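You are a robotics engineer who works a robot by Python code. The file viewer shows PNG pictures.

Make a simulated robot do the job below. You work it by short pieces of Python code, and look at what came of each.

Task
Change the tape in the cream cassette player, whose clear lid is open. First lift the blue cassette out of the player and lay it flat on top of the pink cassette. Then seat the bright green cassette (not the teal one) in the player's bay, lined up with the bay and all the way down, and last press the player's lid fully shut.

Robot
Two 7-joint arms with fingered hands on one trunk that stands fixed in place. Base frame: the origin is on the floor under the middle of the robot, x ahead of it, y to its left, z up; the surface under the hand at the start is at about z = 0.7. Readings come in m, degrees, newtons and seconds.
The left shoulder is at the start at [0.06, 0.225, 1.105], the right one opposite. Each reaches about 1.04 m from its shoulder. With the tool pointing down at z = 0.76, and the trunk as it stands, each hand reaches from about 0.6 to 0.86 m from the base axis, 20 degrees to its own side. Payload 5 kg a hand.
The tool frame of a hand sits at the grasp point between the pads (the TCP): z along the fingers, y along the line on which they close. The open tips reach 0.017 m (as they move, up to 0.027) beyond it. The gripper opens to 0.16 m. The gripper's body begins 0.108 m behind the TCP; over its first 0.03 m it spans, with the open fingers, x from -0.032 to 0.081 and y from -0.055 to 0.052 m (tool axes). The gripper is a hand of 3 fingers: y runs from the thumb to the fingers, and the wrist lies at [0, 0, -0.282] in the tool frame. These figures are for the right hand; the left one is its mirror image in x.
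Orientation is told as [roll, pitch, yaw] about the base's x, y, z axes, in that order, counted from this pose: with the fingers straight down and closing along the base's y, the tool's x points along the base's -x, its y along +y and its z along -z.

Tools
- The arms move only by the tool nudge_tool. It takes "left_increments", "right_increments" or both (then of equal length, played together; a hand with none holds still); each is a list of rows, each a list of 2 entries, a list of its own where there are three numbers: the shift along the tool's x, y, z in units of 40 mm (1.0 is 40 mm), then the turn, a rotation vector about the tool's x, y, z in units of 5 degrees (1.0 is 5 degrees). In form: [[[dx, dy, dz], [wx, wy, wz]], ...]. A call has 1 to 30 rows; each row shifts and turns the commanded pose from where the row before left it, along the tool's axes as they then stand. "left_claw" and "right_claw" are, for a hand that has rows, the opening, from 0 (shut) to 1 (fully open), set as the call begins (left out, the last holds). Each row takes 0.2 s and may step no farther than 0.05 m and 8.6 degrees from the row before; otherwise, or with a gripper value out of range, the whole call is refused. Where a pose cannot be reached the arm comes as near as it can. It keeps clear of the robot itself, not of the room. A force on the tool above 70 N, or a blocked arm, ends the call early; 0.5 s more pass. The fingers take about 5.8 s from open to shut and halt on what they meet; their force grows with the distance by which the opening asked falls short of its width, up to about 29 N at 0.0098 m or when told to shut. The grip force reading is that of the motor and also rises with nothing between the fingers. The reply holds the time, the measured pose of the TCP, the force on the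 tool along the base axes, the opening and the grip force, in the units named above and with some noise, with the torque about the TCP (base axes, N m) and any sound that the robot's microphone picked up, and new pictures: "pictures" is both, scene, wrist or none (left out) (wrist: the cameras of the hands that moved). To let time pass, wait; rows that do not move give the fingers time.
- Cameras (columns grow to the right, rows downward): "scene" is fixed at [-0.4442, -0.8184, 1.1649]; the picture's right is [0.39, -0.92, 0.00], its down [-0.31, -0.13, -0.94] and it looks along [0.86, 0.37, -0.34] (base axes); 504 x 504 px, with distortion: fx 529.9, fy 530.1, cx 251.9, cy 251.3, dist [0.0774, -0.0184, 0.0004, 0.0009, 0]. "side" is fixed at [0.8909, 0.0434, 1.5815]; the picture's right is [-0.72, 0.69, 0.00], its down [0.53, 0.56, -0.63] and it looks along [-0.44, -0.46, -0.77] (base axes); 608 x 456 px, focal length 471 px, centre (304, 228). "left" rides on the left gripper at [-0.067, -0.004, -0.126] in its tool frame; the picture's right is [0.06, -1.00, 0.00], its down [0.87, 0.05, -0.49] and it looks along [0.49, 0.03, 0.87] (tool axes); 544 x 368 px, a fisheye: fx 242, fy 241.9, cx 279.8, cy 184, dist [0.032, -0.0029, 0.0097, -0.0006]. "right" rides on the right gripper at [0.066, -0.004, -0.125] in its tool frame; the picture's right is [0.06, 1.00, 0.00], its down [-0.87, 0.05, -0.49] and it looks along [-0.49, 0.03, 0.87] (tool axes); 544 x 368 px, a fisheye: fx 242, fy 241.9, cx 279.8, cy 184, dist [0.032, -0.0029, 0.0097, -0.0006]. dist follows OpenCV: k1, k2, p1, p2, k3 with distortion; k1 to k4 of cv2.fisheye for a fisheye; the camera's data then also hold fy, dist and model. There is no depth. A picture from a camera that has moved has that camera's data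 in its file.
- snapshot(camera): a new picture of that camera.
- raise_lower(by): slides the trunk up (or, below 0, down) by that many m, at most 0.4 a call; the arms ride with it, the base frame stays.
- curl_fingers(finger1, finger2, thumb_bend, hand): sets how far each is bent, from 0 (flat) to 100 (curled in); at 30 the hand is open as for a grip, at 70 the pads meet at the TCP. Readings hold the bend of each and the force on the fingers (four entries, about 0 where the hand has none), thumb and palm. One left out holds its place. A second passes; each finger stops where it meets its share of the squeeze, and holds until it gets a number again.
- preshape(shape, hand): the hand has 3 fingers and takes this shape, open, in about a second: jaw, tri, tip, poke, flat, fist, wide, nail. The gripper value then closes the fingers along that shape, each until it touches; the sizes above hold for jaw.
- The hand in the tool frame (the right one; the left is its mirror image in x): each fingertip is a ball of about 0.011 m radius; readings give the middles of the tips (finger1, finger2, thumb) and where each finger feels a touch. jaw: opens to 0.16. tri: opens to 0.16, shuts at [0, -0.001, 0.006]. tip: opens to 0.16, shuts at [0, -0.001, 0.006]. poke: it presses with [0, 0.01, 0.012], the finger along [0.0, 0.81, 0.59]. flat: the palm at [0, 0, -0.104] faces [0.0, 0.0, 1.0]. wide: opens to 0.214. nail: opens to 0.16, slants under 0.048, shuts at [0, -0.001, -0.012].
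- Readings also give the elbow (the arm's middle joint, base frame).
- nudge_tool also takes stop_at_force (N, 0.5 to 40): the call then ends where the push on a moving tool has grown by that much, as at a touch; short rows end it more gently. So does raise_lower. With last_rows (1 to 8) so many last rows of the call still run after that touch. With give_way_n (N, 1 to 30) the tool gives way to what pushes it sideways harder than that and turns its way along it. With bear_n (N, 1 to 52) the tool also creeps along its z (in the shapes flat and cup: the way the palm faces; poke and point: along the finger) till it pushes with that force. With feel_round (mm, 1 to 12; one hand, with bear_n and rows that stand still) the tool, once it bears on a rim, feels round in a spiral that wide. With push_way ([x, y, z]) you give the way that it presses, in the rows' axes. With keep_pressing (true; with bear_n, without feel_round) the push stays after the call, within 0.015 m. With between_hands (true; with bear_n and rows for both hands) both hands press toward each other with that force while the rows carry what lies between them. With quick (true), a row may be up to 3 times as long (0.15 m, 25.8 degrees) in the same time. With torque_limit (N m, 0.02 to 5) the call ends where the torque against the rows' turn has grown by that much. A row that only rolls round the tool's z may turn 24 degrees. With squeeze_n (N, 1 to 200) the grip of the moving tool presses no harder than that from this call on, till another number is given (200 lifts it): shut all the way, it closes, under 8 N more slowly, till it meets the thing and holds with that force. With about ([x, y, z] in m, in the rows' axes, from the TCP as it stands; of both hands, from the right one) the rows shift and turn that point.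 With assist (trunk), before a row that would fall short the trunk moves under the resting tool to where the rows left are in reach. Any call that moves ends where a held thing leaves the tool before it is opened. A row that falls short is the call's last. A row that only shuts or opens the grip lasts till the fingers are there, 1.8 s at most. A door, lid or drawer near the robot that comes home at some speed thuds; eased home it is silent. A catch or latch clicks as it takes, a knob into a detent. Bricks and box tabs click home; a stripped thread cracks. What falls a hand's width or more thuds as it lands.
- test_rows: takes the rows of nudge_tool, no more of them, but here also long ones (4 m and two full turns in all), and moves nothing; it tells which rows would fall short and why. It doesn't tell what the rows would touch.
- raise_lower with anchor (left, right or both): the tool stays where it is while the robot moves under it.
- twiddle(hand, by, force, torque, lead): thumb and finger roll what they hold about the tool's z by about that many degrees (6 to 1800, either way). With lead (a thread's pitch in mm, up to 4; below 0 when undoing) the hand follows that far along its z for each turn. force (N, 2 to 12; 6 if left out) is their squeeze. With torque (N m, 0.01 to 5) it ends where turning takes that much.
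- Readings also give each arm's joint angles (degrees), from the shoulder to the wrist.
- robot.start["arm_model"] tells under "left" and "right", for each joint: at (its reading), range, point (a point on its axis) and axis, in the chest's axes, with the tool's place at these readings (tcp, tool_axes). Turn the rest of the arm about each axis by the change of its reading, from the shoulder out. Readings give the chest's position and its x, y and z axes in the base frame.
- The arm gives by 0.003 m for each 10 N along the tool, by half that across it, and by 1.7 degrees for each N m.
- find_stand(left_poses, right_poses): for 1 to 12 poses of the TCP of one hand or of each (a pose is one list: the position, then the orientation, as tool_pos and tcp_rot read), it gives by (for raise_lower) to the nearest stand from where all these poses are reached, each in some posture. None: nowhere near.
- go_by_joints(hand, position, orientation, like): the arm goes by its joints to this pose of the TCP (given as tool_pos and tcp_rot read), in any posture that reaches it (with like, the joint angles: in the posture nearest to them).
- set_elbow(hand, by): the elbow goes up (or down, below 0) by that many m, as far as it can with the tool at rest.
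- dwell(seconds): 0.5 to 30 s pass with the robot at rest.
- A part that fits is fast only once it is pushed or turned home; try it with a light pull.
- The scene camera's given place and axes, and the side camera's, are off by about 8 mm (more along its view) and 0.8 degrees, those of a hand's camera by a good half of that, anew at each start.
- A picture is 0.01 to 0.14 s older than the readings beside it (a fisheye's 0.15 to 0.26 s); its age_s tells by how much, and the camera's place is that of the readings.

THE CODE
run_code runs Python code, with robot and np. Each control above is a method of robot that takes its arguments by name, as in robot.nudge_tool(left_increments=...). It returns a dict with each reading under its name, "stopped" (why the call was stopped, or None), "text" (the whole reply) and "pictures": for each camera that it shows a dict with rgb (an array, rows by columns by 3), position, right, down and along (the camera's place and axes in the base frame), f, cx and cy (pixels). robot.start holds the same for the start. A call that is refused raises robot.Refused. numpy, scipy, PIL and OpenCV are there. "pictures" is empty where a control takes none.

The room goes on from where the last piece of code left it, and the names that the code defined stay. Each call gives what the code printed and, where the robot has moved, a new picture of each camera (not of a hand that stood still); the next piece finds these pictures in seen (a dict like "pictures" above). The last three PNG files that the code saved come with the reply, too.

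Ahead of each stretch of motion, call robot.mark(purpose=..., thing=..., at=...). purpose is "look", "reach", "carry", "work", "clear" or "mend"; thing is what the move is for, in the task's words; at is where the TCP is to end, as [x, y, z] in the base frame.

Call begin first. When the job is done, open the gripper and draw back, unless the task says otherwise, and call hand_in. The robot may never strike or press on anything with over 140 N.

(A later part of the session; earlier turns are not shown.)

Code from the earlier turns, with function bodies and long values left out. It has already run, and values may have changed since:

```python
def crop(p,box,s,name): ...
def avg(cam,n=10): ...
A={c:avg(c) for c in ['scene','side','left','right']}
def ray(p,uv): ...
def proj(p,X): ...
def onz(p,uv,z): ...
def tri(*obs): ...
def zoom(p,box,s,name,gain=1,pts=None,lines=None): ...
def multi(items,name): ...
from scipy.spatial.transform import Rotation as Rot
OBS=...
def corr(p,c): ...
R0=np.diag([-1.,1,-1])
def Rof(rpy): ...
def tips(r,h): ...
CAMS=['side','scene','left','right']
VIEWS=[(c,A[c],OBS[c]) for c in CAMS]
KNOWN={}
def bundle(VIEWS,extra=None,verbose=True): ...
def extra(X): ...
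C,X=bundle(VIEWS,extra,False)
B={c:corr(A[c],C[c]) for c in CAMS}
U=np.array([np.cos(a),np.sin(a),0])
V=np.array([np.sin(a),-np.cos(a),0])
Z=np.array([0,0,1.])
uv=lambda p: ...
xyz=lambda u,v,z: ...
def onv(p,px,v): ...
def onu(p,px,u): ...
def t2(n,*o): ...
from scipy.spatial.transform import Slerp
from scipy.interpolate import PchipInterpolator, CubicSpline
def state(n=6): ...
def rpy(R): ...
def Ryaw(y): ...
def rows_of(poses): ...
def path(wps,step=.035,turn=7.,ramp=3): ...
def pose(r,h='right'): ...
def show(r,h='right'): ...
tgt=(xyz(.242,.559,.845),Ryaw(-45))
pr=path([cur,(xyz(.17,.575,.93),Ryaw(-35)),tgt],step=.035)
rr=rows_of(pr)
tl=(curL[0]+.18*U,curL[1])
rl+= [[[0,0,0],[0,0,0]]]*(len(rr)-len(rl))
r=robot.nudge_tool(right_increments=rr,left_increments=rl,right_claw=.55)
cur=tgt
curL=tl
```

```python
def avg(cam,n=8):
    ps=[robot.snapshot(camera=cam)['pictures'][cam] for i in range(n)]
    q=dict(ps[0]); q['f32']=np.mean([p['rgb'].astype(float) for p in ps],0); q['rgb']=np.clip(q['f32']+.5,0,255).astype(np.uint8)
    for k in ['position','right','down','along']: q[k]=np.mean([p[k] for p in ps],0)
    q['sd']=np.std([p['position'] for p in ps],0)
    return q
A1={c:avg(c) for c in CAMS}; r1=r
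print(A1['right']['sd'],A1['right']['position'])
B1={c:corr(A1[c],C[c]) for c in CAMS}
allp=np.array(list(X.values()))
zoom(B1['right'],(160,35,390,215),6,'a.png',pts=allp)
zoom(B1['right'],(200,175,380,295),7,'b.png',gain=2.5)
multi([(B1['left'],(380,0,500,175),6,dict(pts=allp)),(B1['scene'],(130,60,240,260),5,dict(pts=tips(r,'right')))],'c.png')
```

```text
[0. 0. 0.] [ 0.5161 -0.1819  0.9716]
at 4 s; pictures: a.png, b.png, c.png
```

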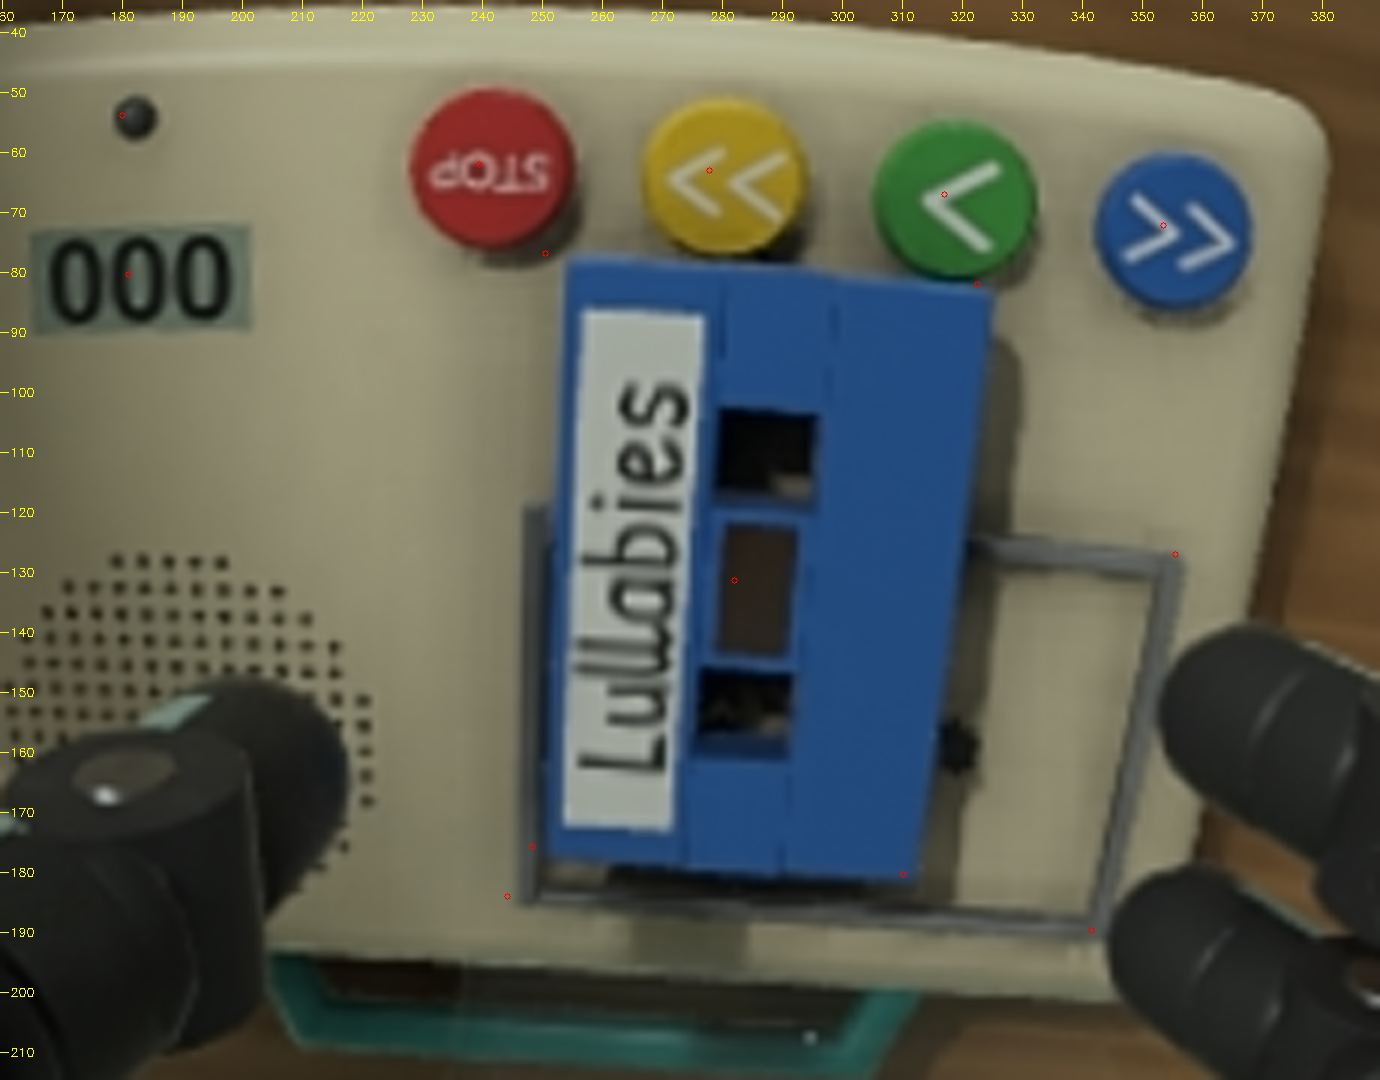

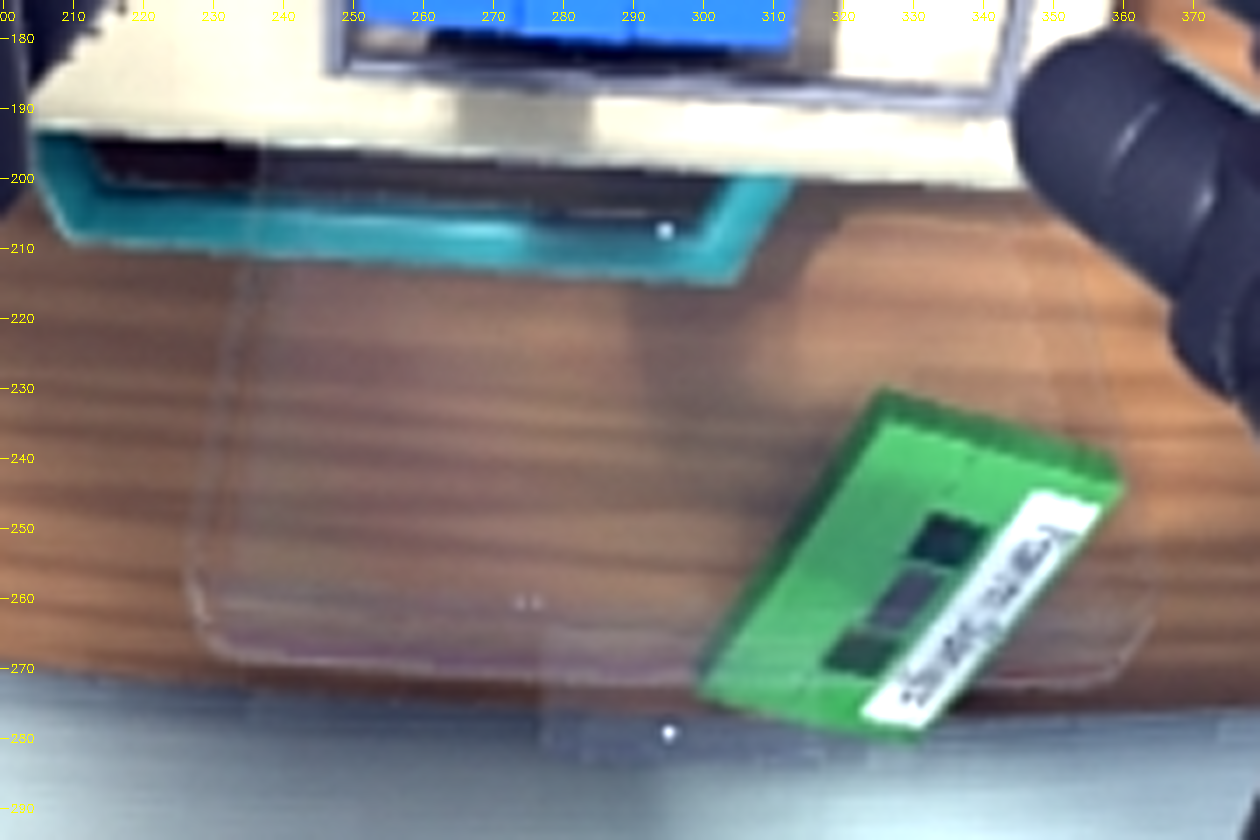

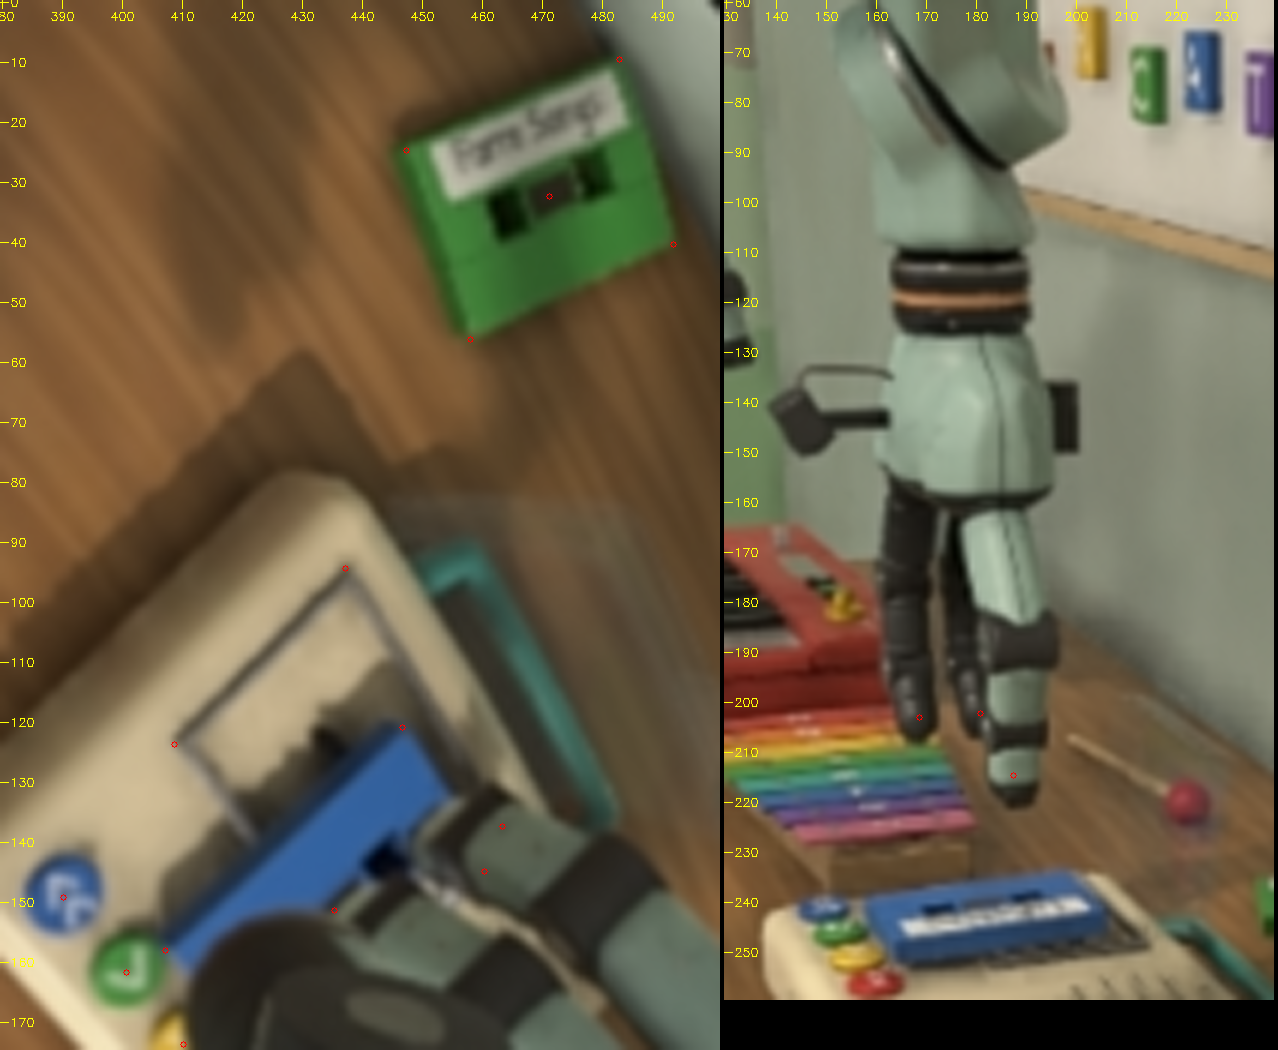

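```python
O1r=dict(dot=(182.1,54.3),cnt=(183.1,81.1),kr=(241.6,62.6),ky=(280.4,63.9),kg=(318.8,67.8),kb=(355.3,73.1),bLF=(253.9,77.4),bNF=(325.8,82.9),bNW=(312.1,182.1),bLW=(251.1,177.6),bw=(285.4,132.8),
 y1=(246.4,185.1),y2=(343.6,191.3),y3=(357.1,128.1),gNF=(326.1,234.6),gLF=(360.9,244.1),gLW=(331.3,280.6),gNW=(298.7,273.4),gw=(328.4,259.9),
 R1t=(200.8,164.4),R1f1=(368.3,153.8),R1f2=(358.9,193.8),y4=(247.1,118.9))
OBS['right']['y4']=(399,168.4)
O1l=dict(gLF=(446.1,23.9),gLW=(482.6,9.3),gNW=(492.3,40.4),gNF=(457.8,56.3),gw=(471.4,31.9),y2=(437.1,94.3),y3=(407.9,122.9),kb=(390.1,148.4))
# tool pose implied by the camera data
Rc_t=Rof(robot.start['right_tcp_rot']).T@np.array([A['right'][k] for k in('right','down','along')]).T
pc_t=Rof(robot.start['right_tcp_rot']).T@(A['right']['position']-robot.start['right_tool_pos'])
Rc_t1=Rof(r1['right_tcp_rot']).T@np.array([A1['right'][k] for k in('right','down','along')]).T
pc_t1=Rof(r1['right_tcp_rot']).T@(A1['right']['position']-r1['right_tool_pos'])
print(Rc_t,Rc_t1,pc_t,pc_t1)
p,R=pose(r1)
for n,t in zip(['R1f1','R1f2','R1t'],[[.015,.054,.006],[-.015,.054,.006],[0,-.0558,.005]]): KNOWN[n]=p+R@np.array(t)
print(proj(B1['right'],[KNOWN[n] for n in ['R1f1','R1f2','R1t']]),proj(A1['right'],[KNOWN[n] for n in ['R1f1','R1f2','R1t']]))
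OBS['scene'].update(R1f1=(167.8,203.2),R1t=(187,215.8))
VIEWS=VIEWS[:4]+[('right',A1['right'],O1r),('left',A1['left'],O1l)]
def extra(X):
    r=[]
    for ks,s in [([k for k in X if k[0] in 'pgt' and len(k)<=3],.0007),(['kr','ky','kg','kb'],.0003),(['y1','y2','y3','y4'],.0003)]:
        zs=np.array([X[k][2] for k in ks]); r+=list((zs-zs.mean())/s)
    return r
C,X=bundle(VIEWS,extra,False)
for c in C: print(c,C[c][:3],np.degrees(C[c][3:]))
for k in X: print(k,uv(X[k]))
B={c:corr(A[c],C[c]) for c in CAMS};B1={c:corr(A1[c],C[c]) for c in CAMS}
for c,p,o in VIEWS:
    XX={**X,**KNOWN};e={k:np.round(proj(corr(p,C[c]),XX[k])[0]-o[k],1) for k in o if k in XX}
    print(c,{k:v for k,v in e.items() if np.abs(v).max()>.7})
def circ(p,c,rad):
    d=c-p['position'];d/=np.linalg.norm(d);a=np.cross(d,[0,0,1.]);a/=np.linalg.norm(a);b=np.cross(d,a)
    return [c+rad*(np.cos(t)*a+np.sin(t)*b) for t in np.linspace(0,2*np.pi,30)]
zoom(B1['right'],(160,35,400,215),6,'a.png',pts=np.array(list(X.values())),lines=[circ(B1['right'],KNOWN[n],rad) for n,rad in [('R1f1',.0103),('R1f2',.0103),('R1t',.0115)]])
```

```text
[[ 0.0624 -0.8679 -0.4928]
 [ 0.998   0.0547  0.0299]
 [ 0.0009 -0.4937  0.8697]] [[ 0.061  -0.8684 -0.4922]
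 [ 0.9981  0.0534  0.0296]
 [ 0.0005 -0.4931  0.8701]] [ 0.0664 -0.0043 -0.1249] [ 0.0658 -0.0052 -0.1248]
[[367.5757 152.8093]
 [358.0119 191.7065]
 [200.316  163.3256]] [[371.688  155.752 ]
 [361.3049 197.2373]
 [191.9573 168.5399]]
side [ 0.0036 -0.0003  0.0007] [ 0.1825  0.2154 -0.0151]
scene [ 0.0009  0.0003 -0.0085] [-0.2912  0.6228 -0.4174]
left [-0.0019 -0.0014  0.0021] [ 0.1615 -0.2976  0.1962]
right [-0.0021  0.0017 -0.0113] [-0.4445  0.0034 -0.4598]
dot [0.1385 0.4882 0.7447]
cnt [0.1388 0.5152 0.7443]
kr [0.1989 0.497  0.749 ]
ky [0.2347 0.4965 0.749 ]
kg [0.2707 0.4968 0.749 ]
kb [0.3065 0.4971 0.7489]
bLW [0.2124 0.6093 0.7636]
bLF [0.2118 0.5098 0.7605]
bNF [0.2762 0.5094 0.7614]
bNW [0.2761 0.6097 0.7643]
bw [0.2439 0.5593 0.7639]
y1 [0.2056 0.6286 0.7474]
y2 [0.3179 0.6283 0.7475]
y3 [0.3179 0.5522 0.7475]
pw [-0.3581  0.7537  0.7109]
pLA [-0.3166  0.7966  0.7107]
pNA [-0.3025  0.7333  0.7103]
pNB [-0.3997  0.7105  0.7103]
pLB [-0.4133  0.7732  0.7104]
gNW [0.2906 0.8227 0.7109]
gNF [0.3212 0.728  0.7109]
gLF [0.3826 0.7467 0.7108]
gLW [0.3525 0.842  0.7109]
gw [0.3363 0.7853 0.7109]
tLF [-0.008   0.8072  0.7104]
tNF [-0.0086  0.7427  0.7104]
tNN [0.0914 0.7432 0.7102]
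tLN [0.092  0.807  0.7106]
tw [0.0416 0.7749 0.7111]
ball [0.5176 0.7553 0.715 ]
y4 [0.2054 0.5521 0.7474]
side {'Lf1': array([-1.1, -0.9])}
scene {'Lt': array([-0.3, -0.8]), 'R1t': array([ 0.3, -1.3])}
left {'bLF': array([-1. ,  0.3])}
right {}
right {'R1f2': array([-0., -1.])}
left {'gLF': array([0.8, 0.2])}
at 4 s; pictures: a.png
```

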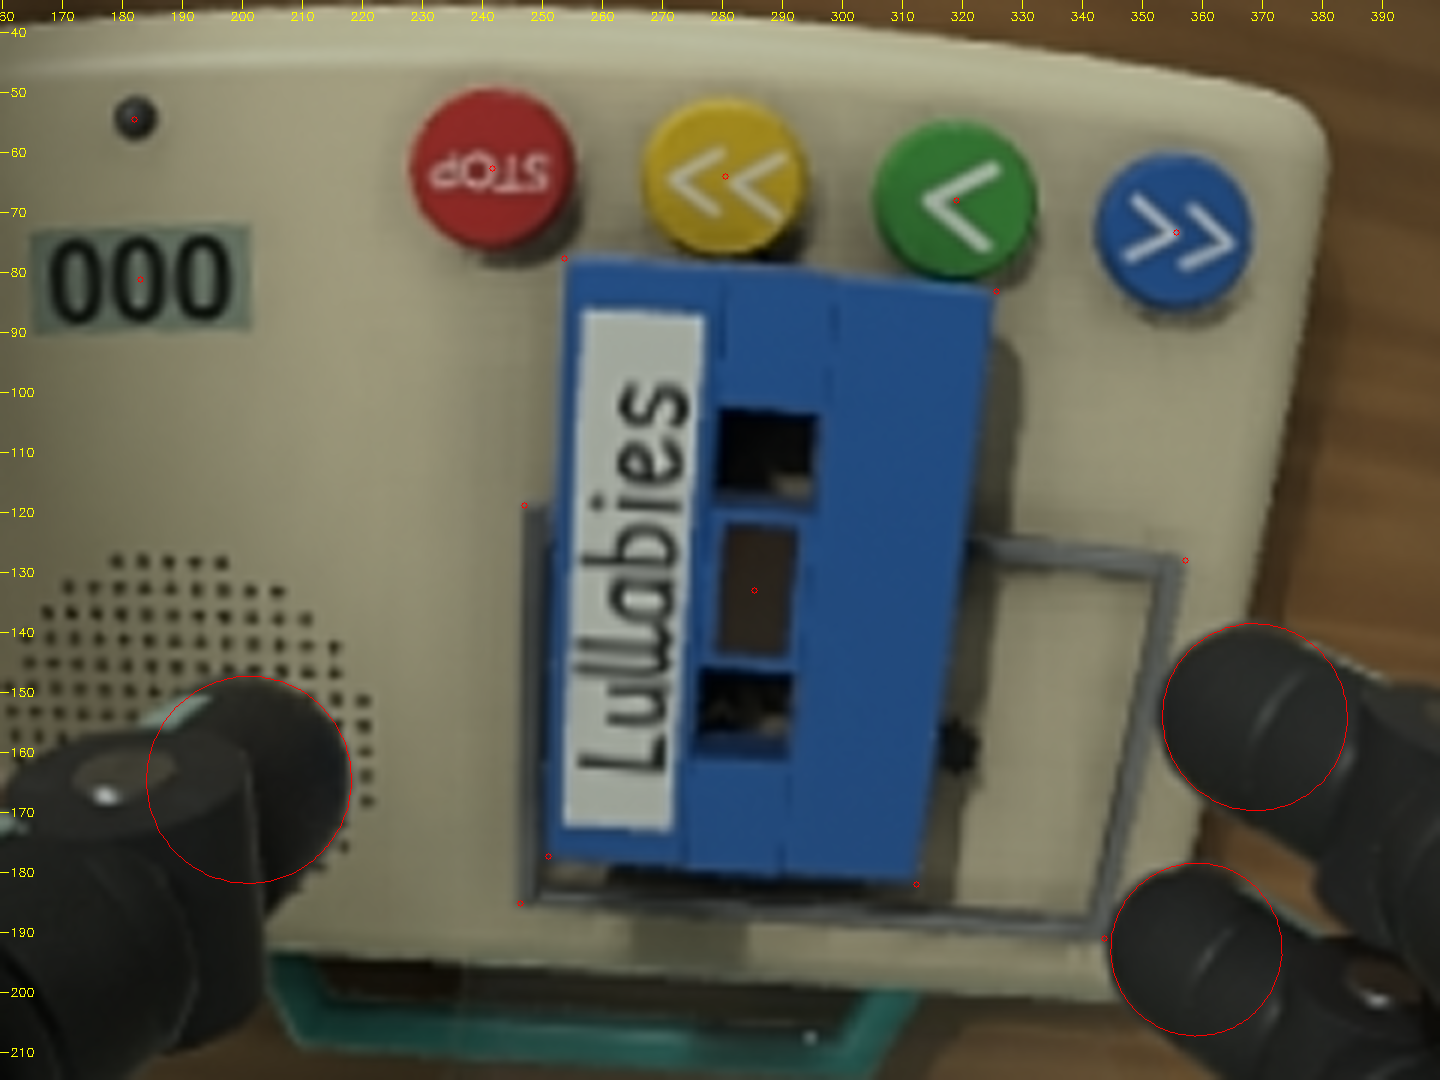

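```python
def zat(p,px,Xtop):
    zs=np.linspace(0,.025,251);e=np.linalg.norm(proj(p,[Xtop-z*Z for z in zs])-np.array(px),axis=1);return zs[e.argmin()],e.min()
print('thick',zat(B['scene'],(408,409.6),X['pNB']),zat(B1['right'],(325.6,229.6),X['gNF']),zat(B['scene'],(237.5,247),X['gNF']))
def go(wps,step=.035,turn=7.,ramp=3,start=None,**kw):
    global r,cur
    s=start or pose(r)
    rows=rows_of(path([s]+wps,step,turn,ramp))
    r=robot.nudge_tool(right_increments=rows,**kw); cur=wps[-1]
    print('rows',len(rows),'err uvz',uv(np.array(r['right_tool_pos']))-uv(cur[0]))
    return r
ZERO=[[0,0,0],[0,0,0]]
def tiltU(deg): return Rot.from_rotvec(U*np.radians(deg)).as_matrix()
gb=(xyz(.2441,.5594,.7652),tiltU(-1.7)@Ryaw(-45))
robot.mark(purpose='reach',thing='blue cassette',at=list(map(float,gb[0])))
go([(xyz(.2441,.5594,.79),gb[1]),gb],step=.02,ramp=3,right_claw=.5)
show(r)
```

```text
thick (np.float64(0.0103), np.float64(0.28346147142141803)) (np.float64(0.011000000000000001), np.float64(0.39613472642973446)) (np.float64(0.0112), np.float64(0.13718443839733696))
rows 7 err uvz [ 0.0006 -0.0001 -0.0002]
t 6.0 stopped None
uvz [0.2447 0.5593 0.765 ]
  right_tool_pos [0.5685, -0.2225, 0.765]
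  right_tcp_rot [0.0, -1.6, -45.1]
  right_contact_force [0.9, -1.4, -1.1]
  right_torque [0.01, -0.01, 0.02]
  right_gripper_width 0.0809
  right_grasp_force 0.1
  right_shape jaw
  right_bend [50.0, 50.0, 50.0]
  right_finger forces [0.1, 0.0, 0.1, 0.0, 0.1, 0.0]
  right_fingertips [[0.0155, 0.0511, 0.0059], [-0.0149, 0.0511, 0.006], [0.0001, -0.052, 0.0058]]
  right_joint angles [-8.2, 46.8, -10.7, 110.1, -41.3, 30.3, -21.2]
  right_elbow [0.3751, -0.2734, 1.3501]
  right joints allow a turn about the tool's z of [300.0, -160.0]
  chest position [0.0077, -0.0112, 1.1079]
  tips uvz [array([0.2958, 0.5441, 0.7587]), array([0.2957, 0.5745, 0.7594]), array([0.1927, 0.5593, 0.7592])]
at 6 s; pictures: scene, right, side
```

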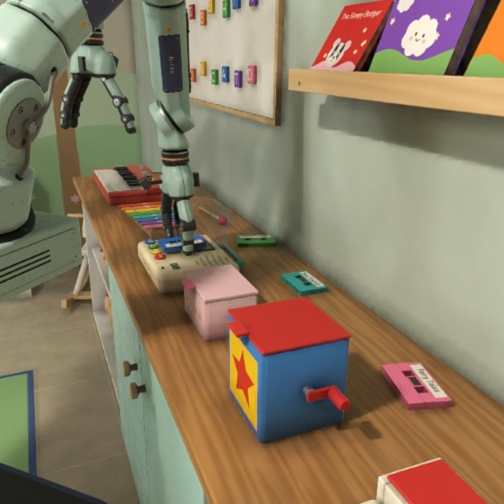

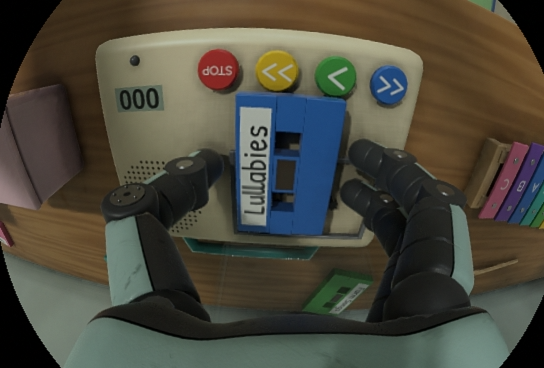

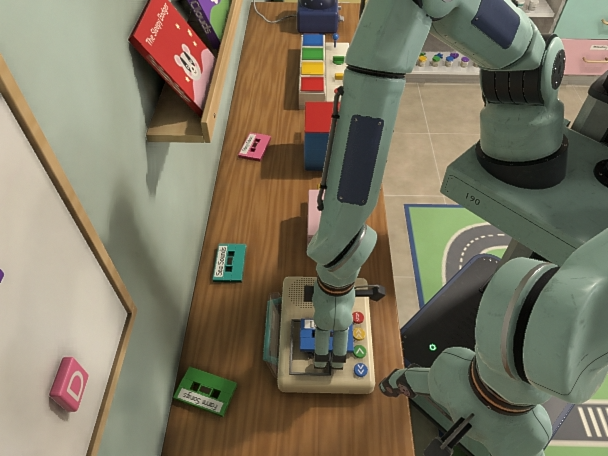

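```python
A2={c:avg(c) for c in CAMS}; r2=r
B2={c:corr(A2[c],C[c]) for c in CAMS}
zoom(B2['right'],(105,35,425,265),4,'a.png',pts=np.array(list(X.values())),lines=[circ(B2['right'],t,rad) for t,rad in zip(tips(r,'right'),[.0103,.0103,.0115])])
zoom(B2['right'],(190,220,420,330),6,'b.png',gain=2.5)
zoom(B2['left'],(380,70,544,260),6,'c.png',pts=tips(r,'right'))
```

```text
at 6 s; pictures: a.png, b.png, c.png
```

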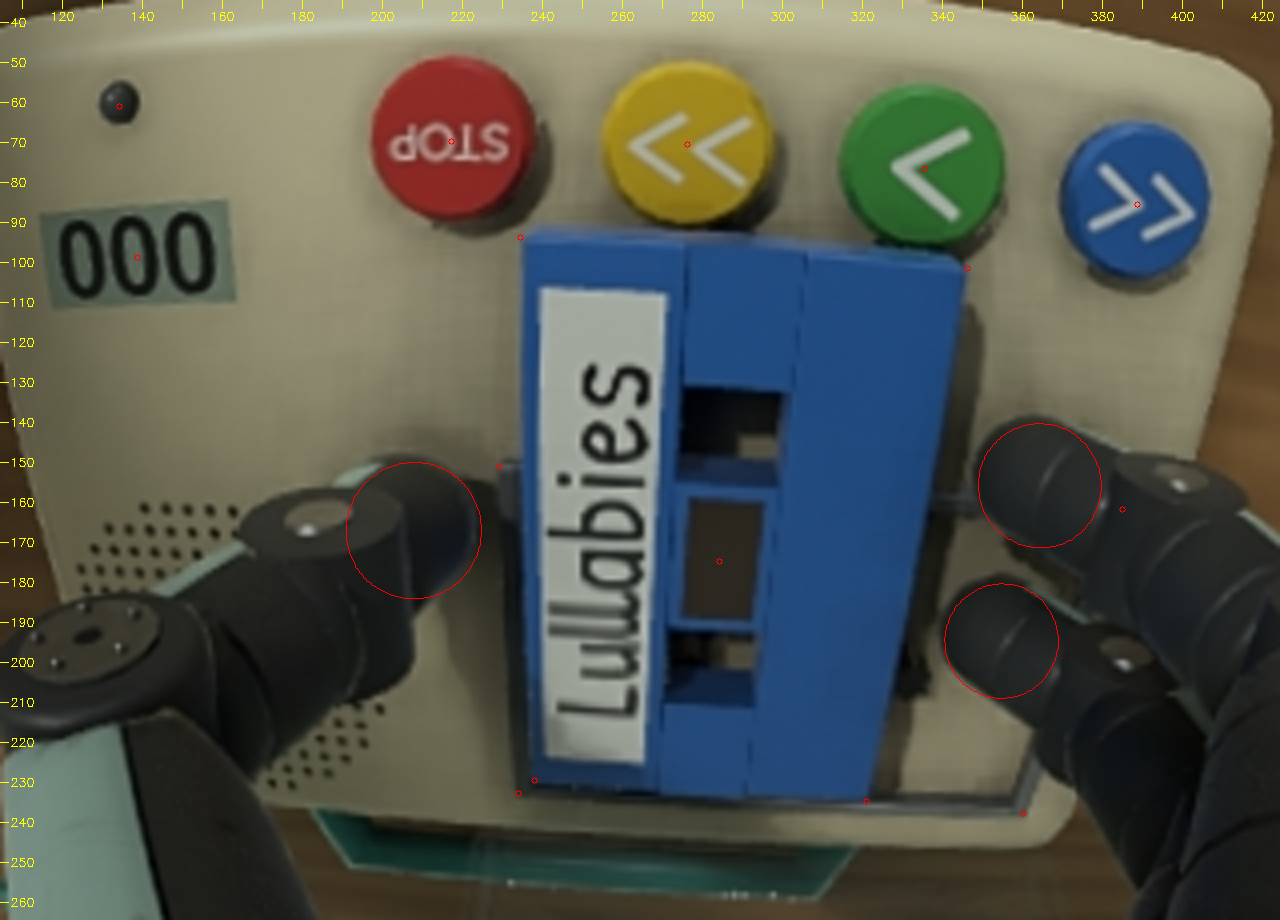

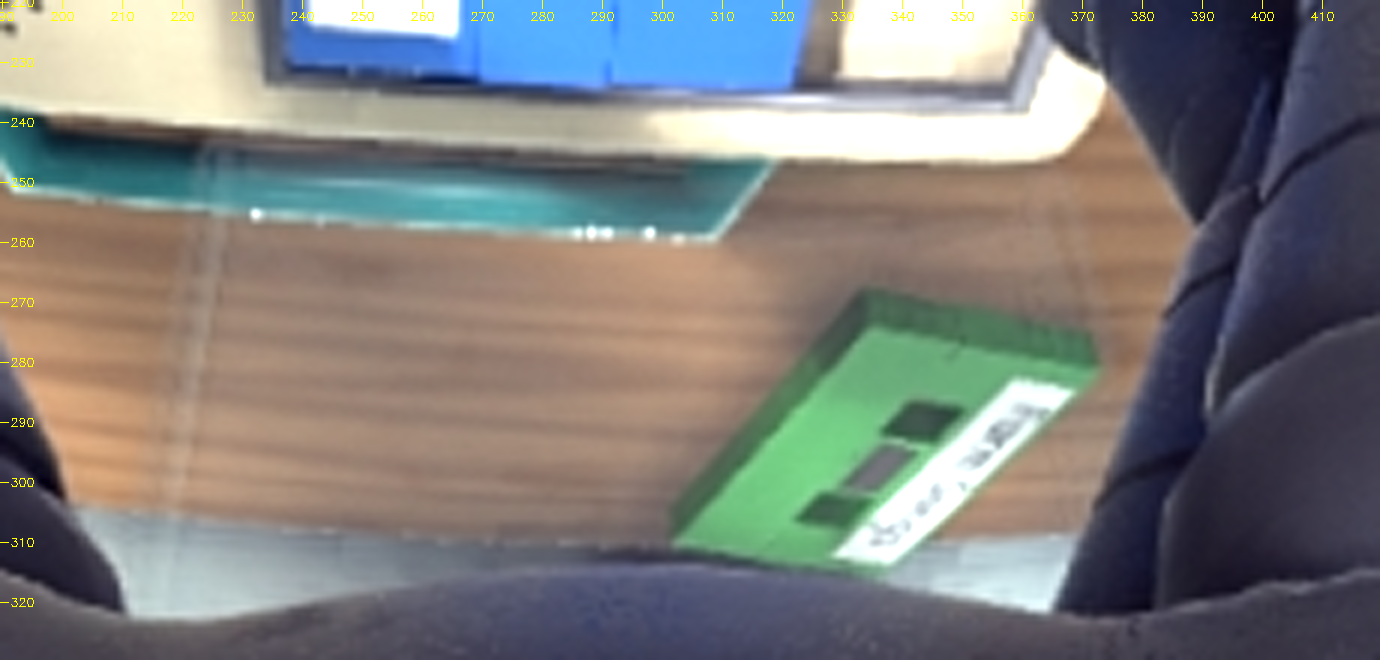

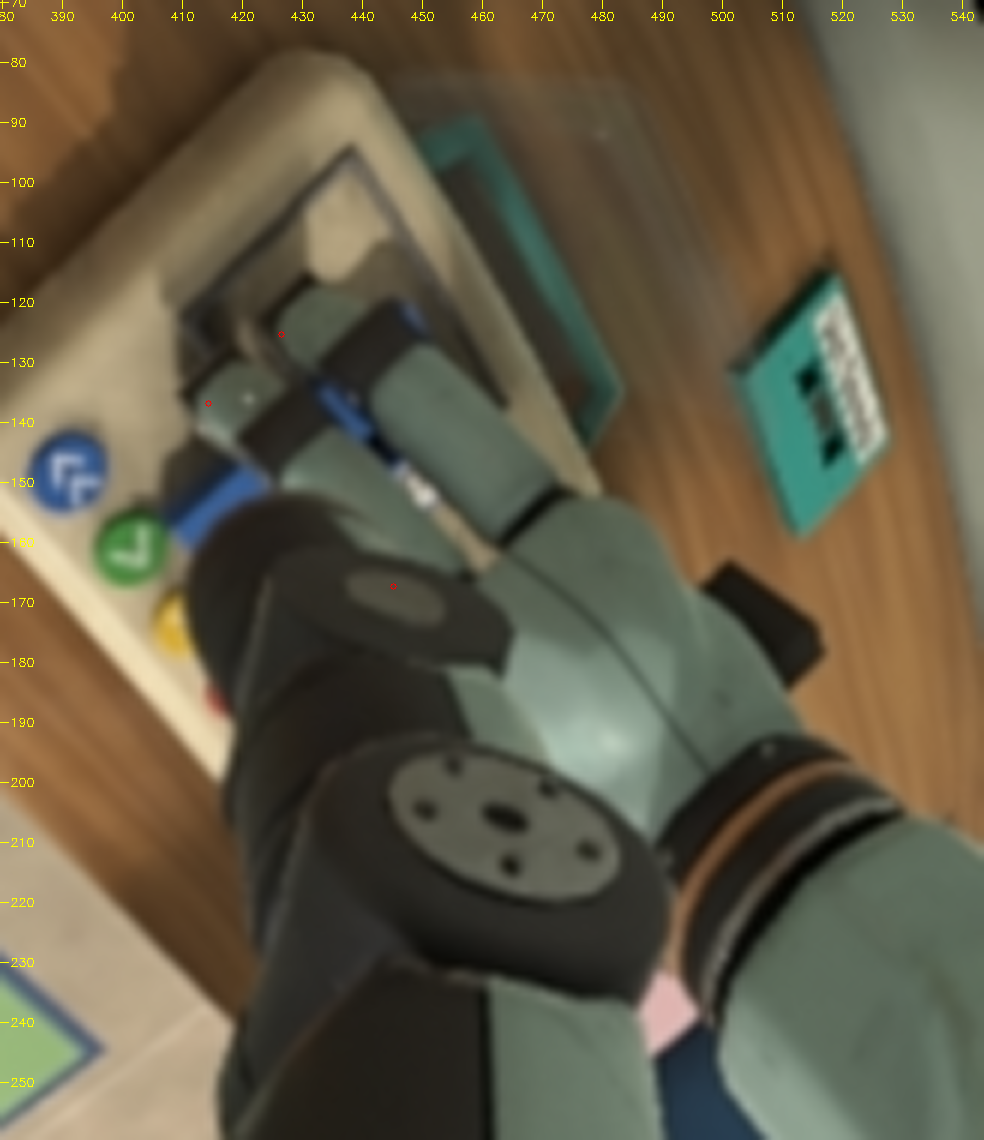

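```python
r=robot.nudge_tool(right_increments=[ZERO],right_claw=0.,squeeze_n=12)
show(r); print(r['text'][:300])
```

```text
t 8.2 stopped None
uvz [0.2449 0.5592 0.7649]
  right_tool_pos [0.5686, -0.2222, 0.7649]
  right_tcp_rot [-0.1, -1.6, -45.1]
  right_contact_force [-1.2, -1.2, 1.8]
  right_mean force [0.05, -0.13, 0.32]
  right_torque [-0.07, 0.04, 0.01]
  right_gripper_width 0.0591
  right_grasp_force 11.9
  right_shape jaw
  right_bend [55.0, 55.0, 55.0]
  right_finger forces [5.7, 5.6, 0.0, 0.0, 13.1, 0.0]
  right_fingertips [[0.0147, 0.0397, 0.0059], [-0.0152, 0.0401, 0.0063], [0.0009, -0.0413, 0.0053]]
  right_touch [[0.0147, 0.0317, 0.0059], [-0.0155, 0.0322, 0.0061], [-0.0004, -0.033, 0.0066]]
  right_joint angles [-8.2, 46.9, -10.7, 110.0, -41.3, 30.4, -21.2]
  right_elbow [0.3789, -0.2739, 1.3513]
  right joints allow a turn about the tool's z of [300.0, -160.0]
  chest position [0.0076, -0.0112, 1.1079]
  tips uvz [array([0.2847, 0.5447, 0.7585]), array([0.285 , 0.5746, 0.759 ]), array([0.2036, 0.5584, 0.7596])]
time_s: 8.2
left_tool_pos: [0.6561, 0.052, 1.0032]
left_tcp_rot: [0.1, 0.1, -0.1]
left_contact_force: [0.2, 0.3, -0.2]
left_mean force: [-0.03, -0.13, 0.04]
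left_torque: [0.0, -0.01, 0.0]
left_gripper_width: 0.1597
left_grasp_force: 0.1
left_shape: jaw
left_bend: [30.0, 30.0, 30.0]
left_finger force
at 8 s; pictures: scene, right, side
```

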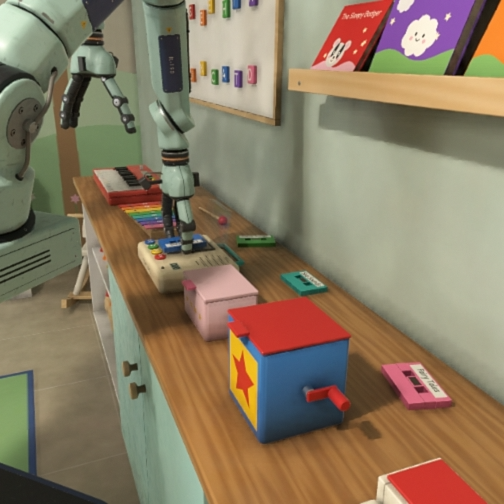

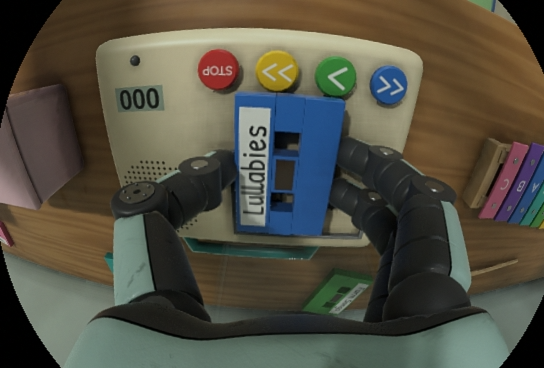

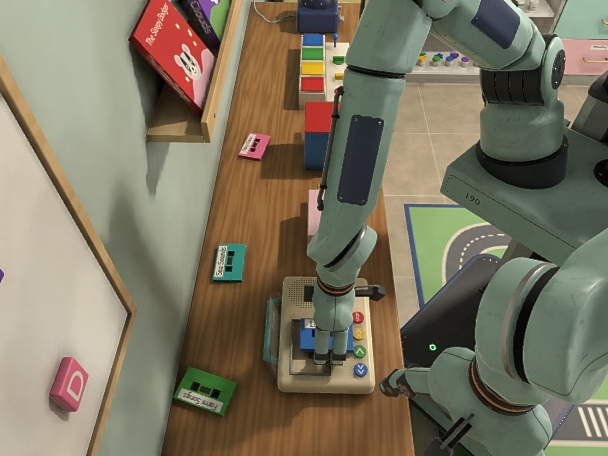

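```python
A3={c:avg(c) for c in CAMS}; r3=r
B3={c:corr(A3[c],C[c]) for c in CAMS}
def ontool(cam,rr,px,axis,val):
    p,R=pose(rr);o,d=ray(cam,px);o=R.T@(o-p);d=R.T@d;return o+d*(val-o[axis])/d[axis]
print('open thumb mid',ontool(B['right'],robot.start,(134,193),0,.0135),ontool(B['scene'],robot.start,(313.7,101.3),0,.0135))
print('open thumb dist',ontool(B['right'],robot.start,(140,161),0,.0135),ontool(B['scene'],robot.start,(323.2,126.2),0,.0135))
print('open f1 mid',ontool(B['right'],robot.start,(447,190),0,.027),ontool(B['scene'],robot.start,(230.2,97.5),0,.027))
for n,px,x in [('tm',(137,193),.0135),('td',(199,164),.0135),('fm',(432,186),.027),('fd',(384,151),.027)]: print(n,ontool(B3['right'],r,px,0,x))
for n,px,x in [('tm',(126,193),.0135),('td',(184,162.5),.0135),('fm',(443,188),.027),('fd',(398,153),.027)]: print('w=.081',n,ontool(B2['right'],r2,px,0,x))
for px in [(162,455),(181,353),(200,254),(222,143),(249,3)]: print('wall',uv(onz(B['side'],px,.70)))
t2('shelf bot corner',(B['side'],(210.3,142)),(B['scene'],(288,89)))
print('shelf at wall',uv(onu(B['side'],(147,140.5),.1)),uv(onz(B['side'],(147,140.5),1.105)))
print('shelf far',uv(onz(B['scene'],(503,116),1.105)))
AM=robot.start['arm_model']
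def fk(q,rr=None,h='right'):
    rr=rr or r;m=AM[h];Rc=np.array(rr['chest axes']).T;pc=np.array(rr['chest position'])
    Rt=np.eye(3);t=np.zeros(3);pts=[];axs=[]
    for i in range(7):
        p=Rt@np.array(m['point'][i])+t;a=Rt@np.array(m['axis'][i]);a/=np.linalg.norm(a)
        pts.append(pc+Rc@p);axs.append(Rc@a)
        Q=Rot.from_rotvec(a*np.radians(q[i]-m['at'][i])).as_matrix()
        Rt=Q@Rt;t=Q@(t-p)+p
    return pc+Rc@(Rt@np.array(m['tcp'])+t),Rc@Rt@np.array(m['tool_axes']).T,np.array(pts),np.array(axs)
print(fk(r['right_joint angles']),pose(r))
def ikpath(q,poses,h='right'):
    q=np.array(q,float);out=[]
    for p,R in poses:
        for it in range(8):
            t,Rt,pts,axs=fk(q,h=h)
            J=np.vstack([np.cross(axs,t-pts).T,axs.T]);e=np.r_[p-t,Rot.from_matrix(R@Rt.T).as_rotvec()]
            q=q+np.degrees(J.T@np.linalg.solve(J@J.T+1e-5*np.eye(6),e))
        out.append(q.copy())
    return out
zoom(B3['right'],(100,75,480,330),4,'a.png')
```

```text
open thumb mid [ 0.0135 -0.0694 -0.0535] [ 0.0135 -0.0682 -0.0568]
open thumb dist [ 0.0135 -0.0845 -0.0206] [ 0.0135 -0.0863 -0.0192]
open f1 mid [ 0.027   0.071  -0.0565] [ 0.027   0.0719 -0.0582]
tm [ 0.0135 -0.0716 -0.0506]
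td [ 0.0135 -0.0501 -0.0171]
fm [ 0.027   0.0651 -0.0511]
fd [ 0.027   0.0551 -0.0121]
w=.081 tm [ 0.0135 -0.0775 -0.0515]
w=.081 td [ 0.0135 -0.0595 -0.0162]
w=.081 fm [ 0.027   0.0712 -0.0523]
w=.081 fd [ 0.027   0.0642 -0.0129]
wall [0.4485 0.8437 0.7   ]
wall [0.2604 0.846  0.7   ]
wall [0.0164 0.8477 0.7   ]
wall [-0.3756  0.8485  0.7   ]
wall [-1.2286  0.8532  0.7   ]
shelf bot corner [0.0988 0.7507 1.1054] [0.0002, 0.0002]
shelf at wall [0.1    0.8476 1.1072] [0.0974 0.8488 1.105 ]
shelf far [-0.4396  0.752   1.105 ]
(array([ 0.5625, -0.2147,  0.7682]), array([[-0.7029,  0.7107,  0.027 ],
       [ 0.71  ,  0.7035, -0.0327],
       [-0.0423, -0.0038, -0.999 ]]), array([[ 0.06  , -0.1664,  0.9447],
       [ 0.06  , -0.225 ,  1.1051],
       [ 0.1471, -0.2413,  1.1868],
       [ 0.3772, -0.2734,  1.3499],
       [ 0.4583, -0.2536,  1.2643],
       [ 0.5549, -0.2055,  1.0496],
       [ 0.5568, -0.2078,  0.9796]]), array([[ 0.0001,  0.3429, -0.9394],
       [-0.1427,  0.9298,  0.3394],
       [ 0.7226, -0.1364,  0.6776],
       [-0.0146,  0.9772,  0.2123],
       [ 0.4023,  0.2001, -0.8934],
       [-0.3315,  0.7771, -0.535 ],
       [ 0.027 , -0.0327, -0.9991]])) (array([ 0.5686, -0.2222,  0.7649]), array([[-0.7056,  0.7084,  0.0185],
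       [ 0.7081,  0.7058, -0.021 ],
       [-0.0279, -0.0017, -0.9996]]))
at 8 s; pictures: a.png
```

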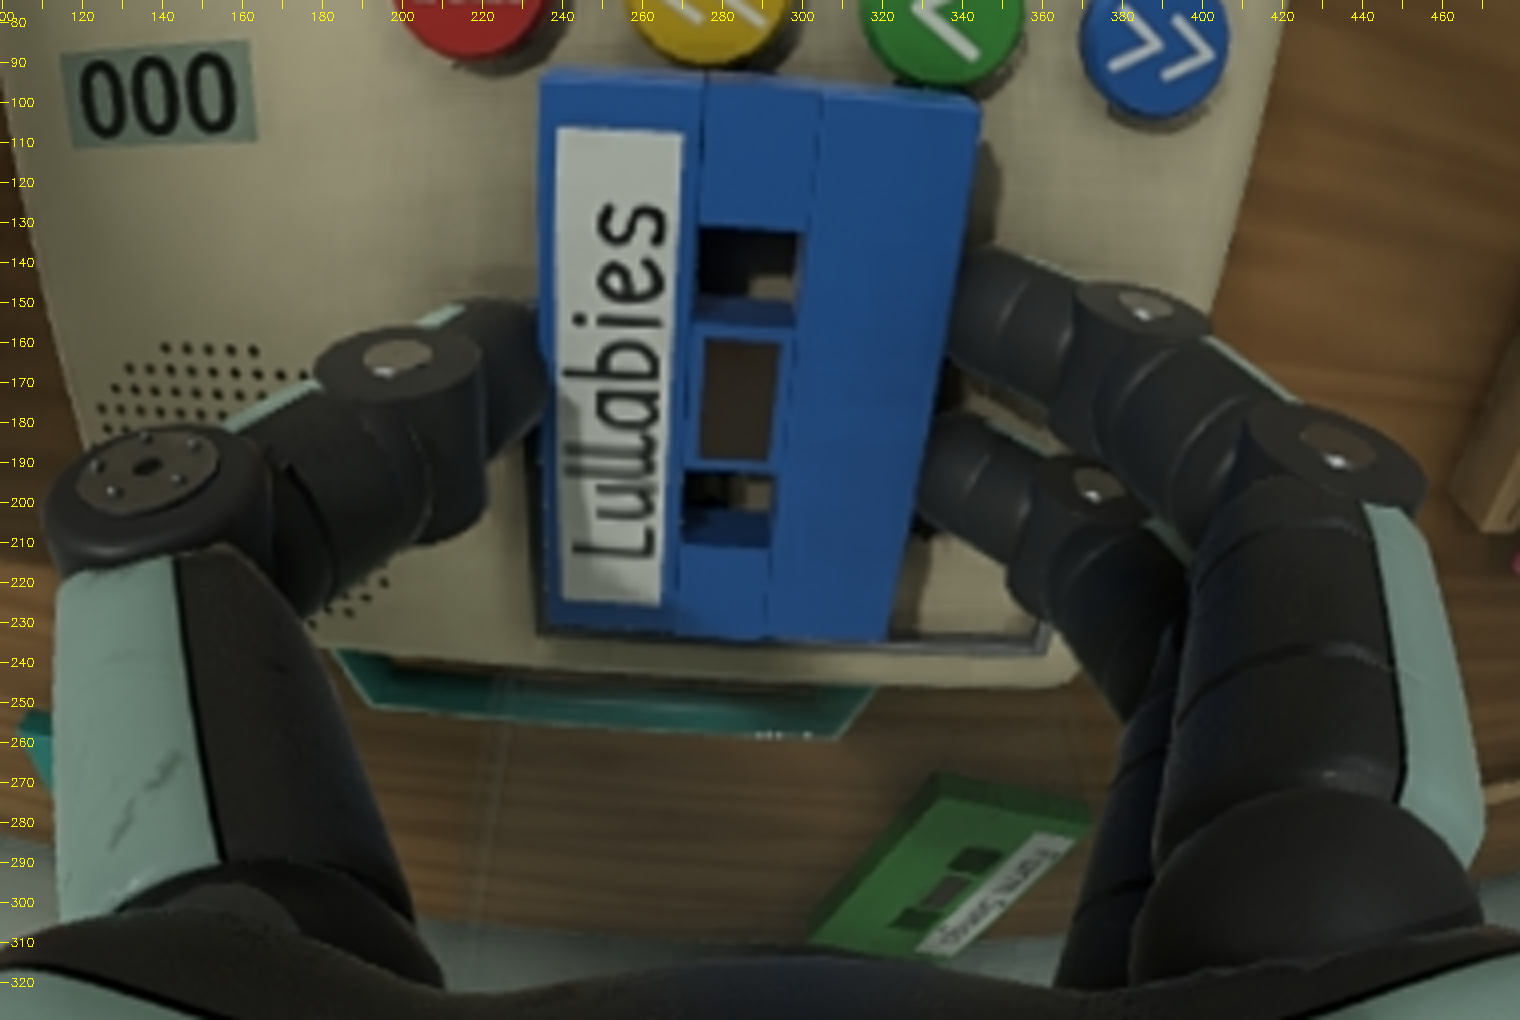

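```python
def boxdist(P,lo,hi):
    q=np.array([uv(p) for p in P]);return np.linalg.norm(np.maximum(np.maximum(lo-q,q-hi),0),axis=1).min()
OBST=dict(shelf=(np.array([-1,.75,1.105]),np.array([.1,.9,1.4])),wall=(np.array([-2,.846,0]),np.array([2,1,2])),wb=(np.array([.335,.83,1.0]),np.array([2,1,2])))
def armclear(q,rr=None):
    t,R,pts,ax=fk(q,rr)
    P=np.vstack([np.linspace(pts[3],pts[5],30),np.linspace(pts[5],t-R[:,2]*.17,10)])
    return {k:round(boxdist(P,*b),3) for k,b in OBST.items()}
q0=r['right_joint angles']
rsave=r
for yaw in [31.8,-148.2]:
  for dz in [0,-.1,-.15,-.2]:
    r=rsave
    w1=(xyz(-.16,.665,.90),Ryaw(yaw))
    ps=path([pose(r),(xyz(.235,.559,.82),Ryaw(-45)),w1]);qs=ikpath(q0,ps);c1=min(armclear(q)['shelf'] for q in qs)
    r=dict(rsave);r['chest position']=list(np.array(r['chest position'])+dz*Z)
    ps=path([(w1[0]+dz*Z,w1[1]),(xyz(-.2,.71,.76),w1[1]),(xyz(-.358,.753,.745),w1[1])]);qs=ikpath(qs[-1],ps)
    print(yaw,dz,c1,min(armclear(q)['shelf'] for q in qs),np.round(qs[-1]),fk(qs[-1])[2][3])
r=rsave
def caps(cam,rr,rad):
    t,R,pts,ax=fk(rr['right_joint angles'],rr);p,Rm=pose(rr);w=p-Rm[:,2]*.282
    return [circ(cam,c,rad) for c in np.linspace(w,np.array(rr['right_elbow']),6)]
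multi([(B3['side'],(280,0,450,320),3,dict(lines=caps(B3['side'],r3,.05))),(B3['scene'],(110,0,230,200),5,dict(lines=caps(B3['scene'],r3,.05)))],'a.png')
```

```text
31.8 0 0.085 0.052 [  73.   39.    8.   86.  -32.   44. -188.] [ 0.1458 -0.5774  1.2821]
31.8 -0.1 0.085 0.059 [  70.   29.    4.   87.  -28.   54. -195.] [ 0.1412 -0.5402  1.2437]
31.8 -0.15 0.085 0.058 [  68.   25.    2.   86.  -27.   60. -198.] [ 0.1381 -0.5212  1.2178]
31.8 -0.2 0.085 0.062 [  66.   21.    0.   84.  -28.   67. -202.] [ 0.1341 -0.5037  1.1874]
-148.2 0 0.085 0.048 [ 57.  40. -18.  86.  -4.  43. -27.] [ 0.2076 -0.5539  1.2865]
-148.2 -0.1 0.085 0.056 [ 50.  31. -26.  87.  -5.  53. -31.] [ 0.2012 -0.5167  1.2456]
-148.2 -0.15 0.085 0.056 [ 46.  27. -30.  86.  -7.  60. -33.] [ 0.1959 -0.4984  1.2189]
-148.2 -0.2 0.085 0.061 [ 42.  24. -34.  84. -10.  67. -34.] [ 0.1893 -0.482   1.1881]
at 8 s; pictures: a.png
```

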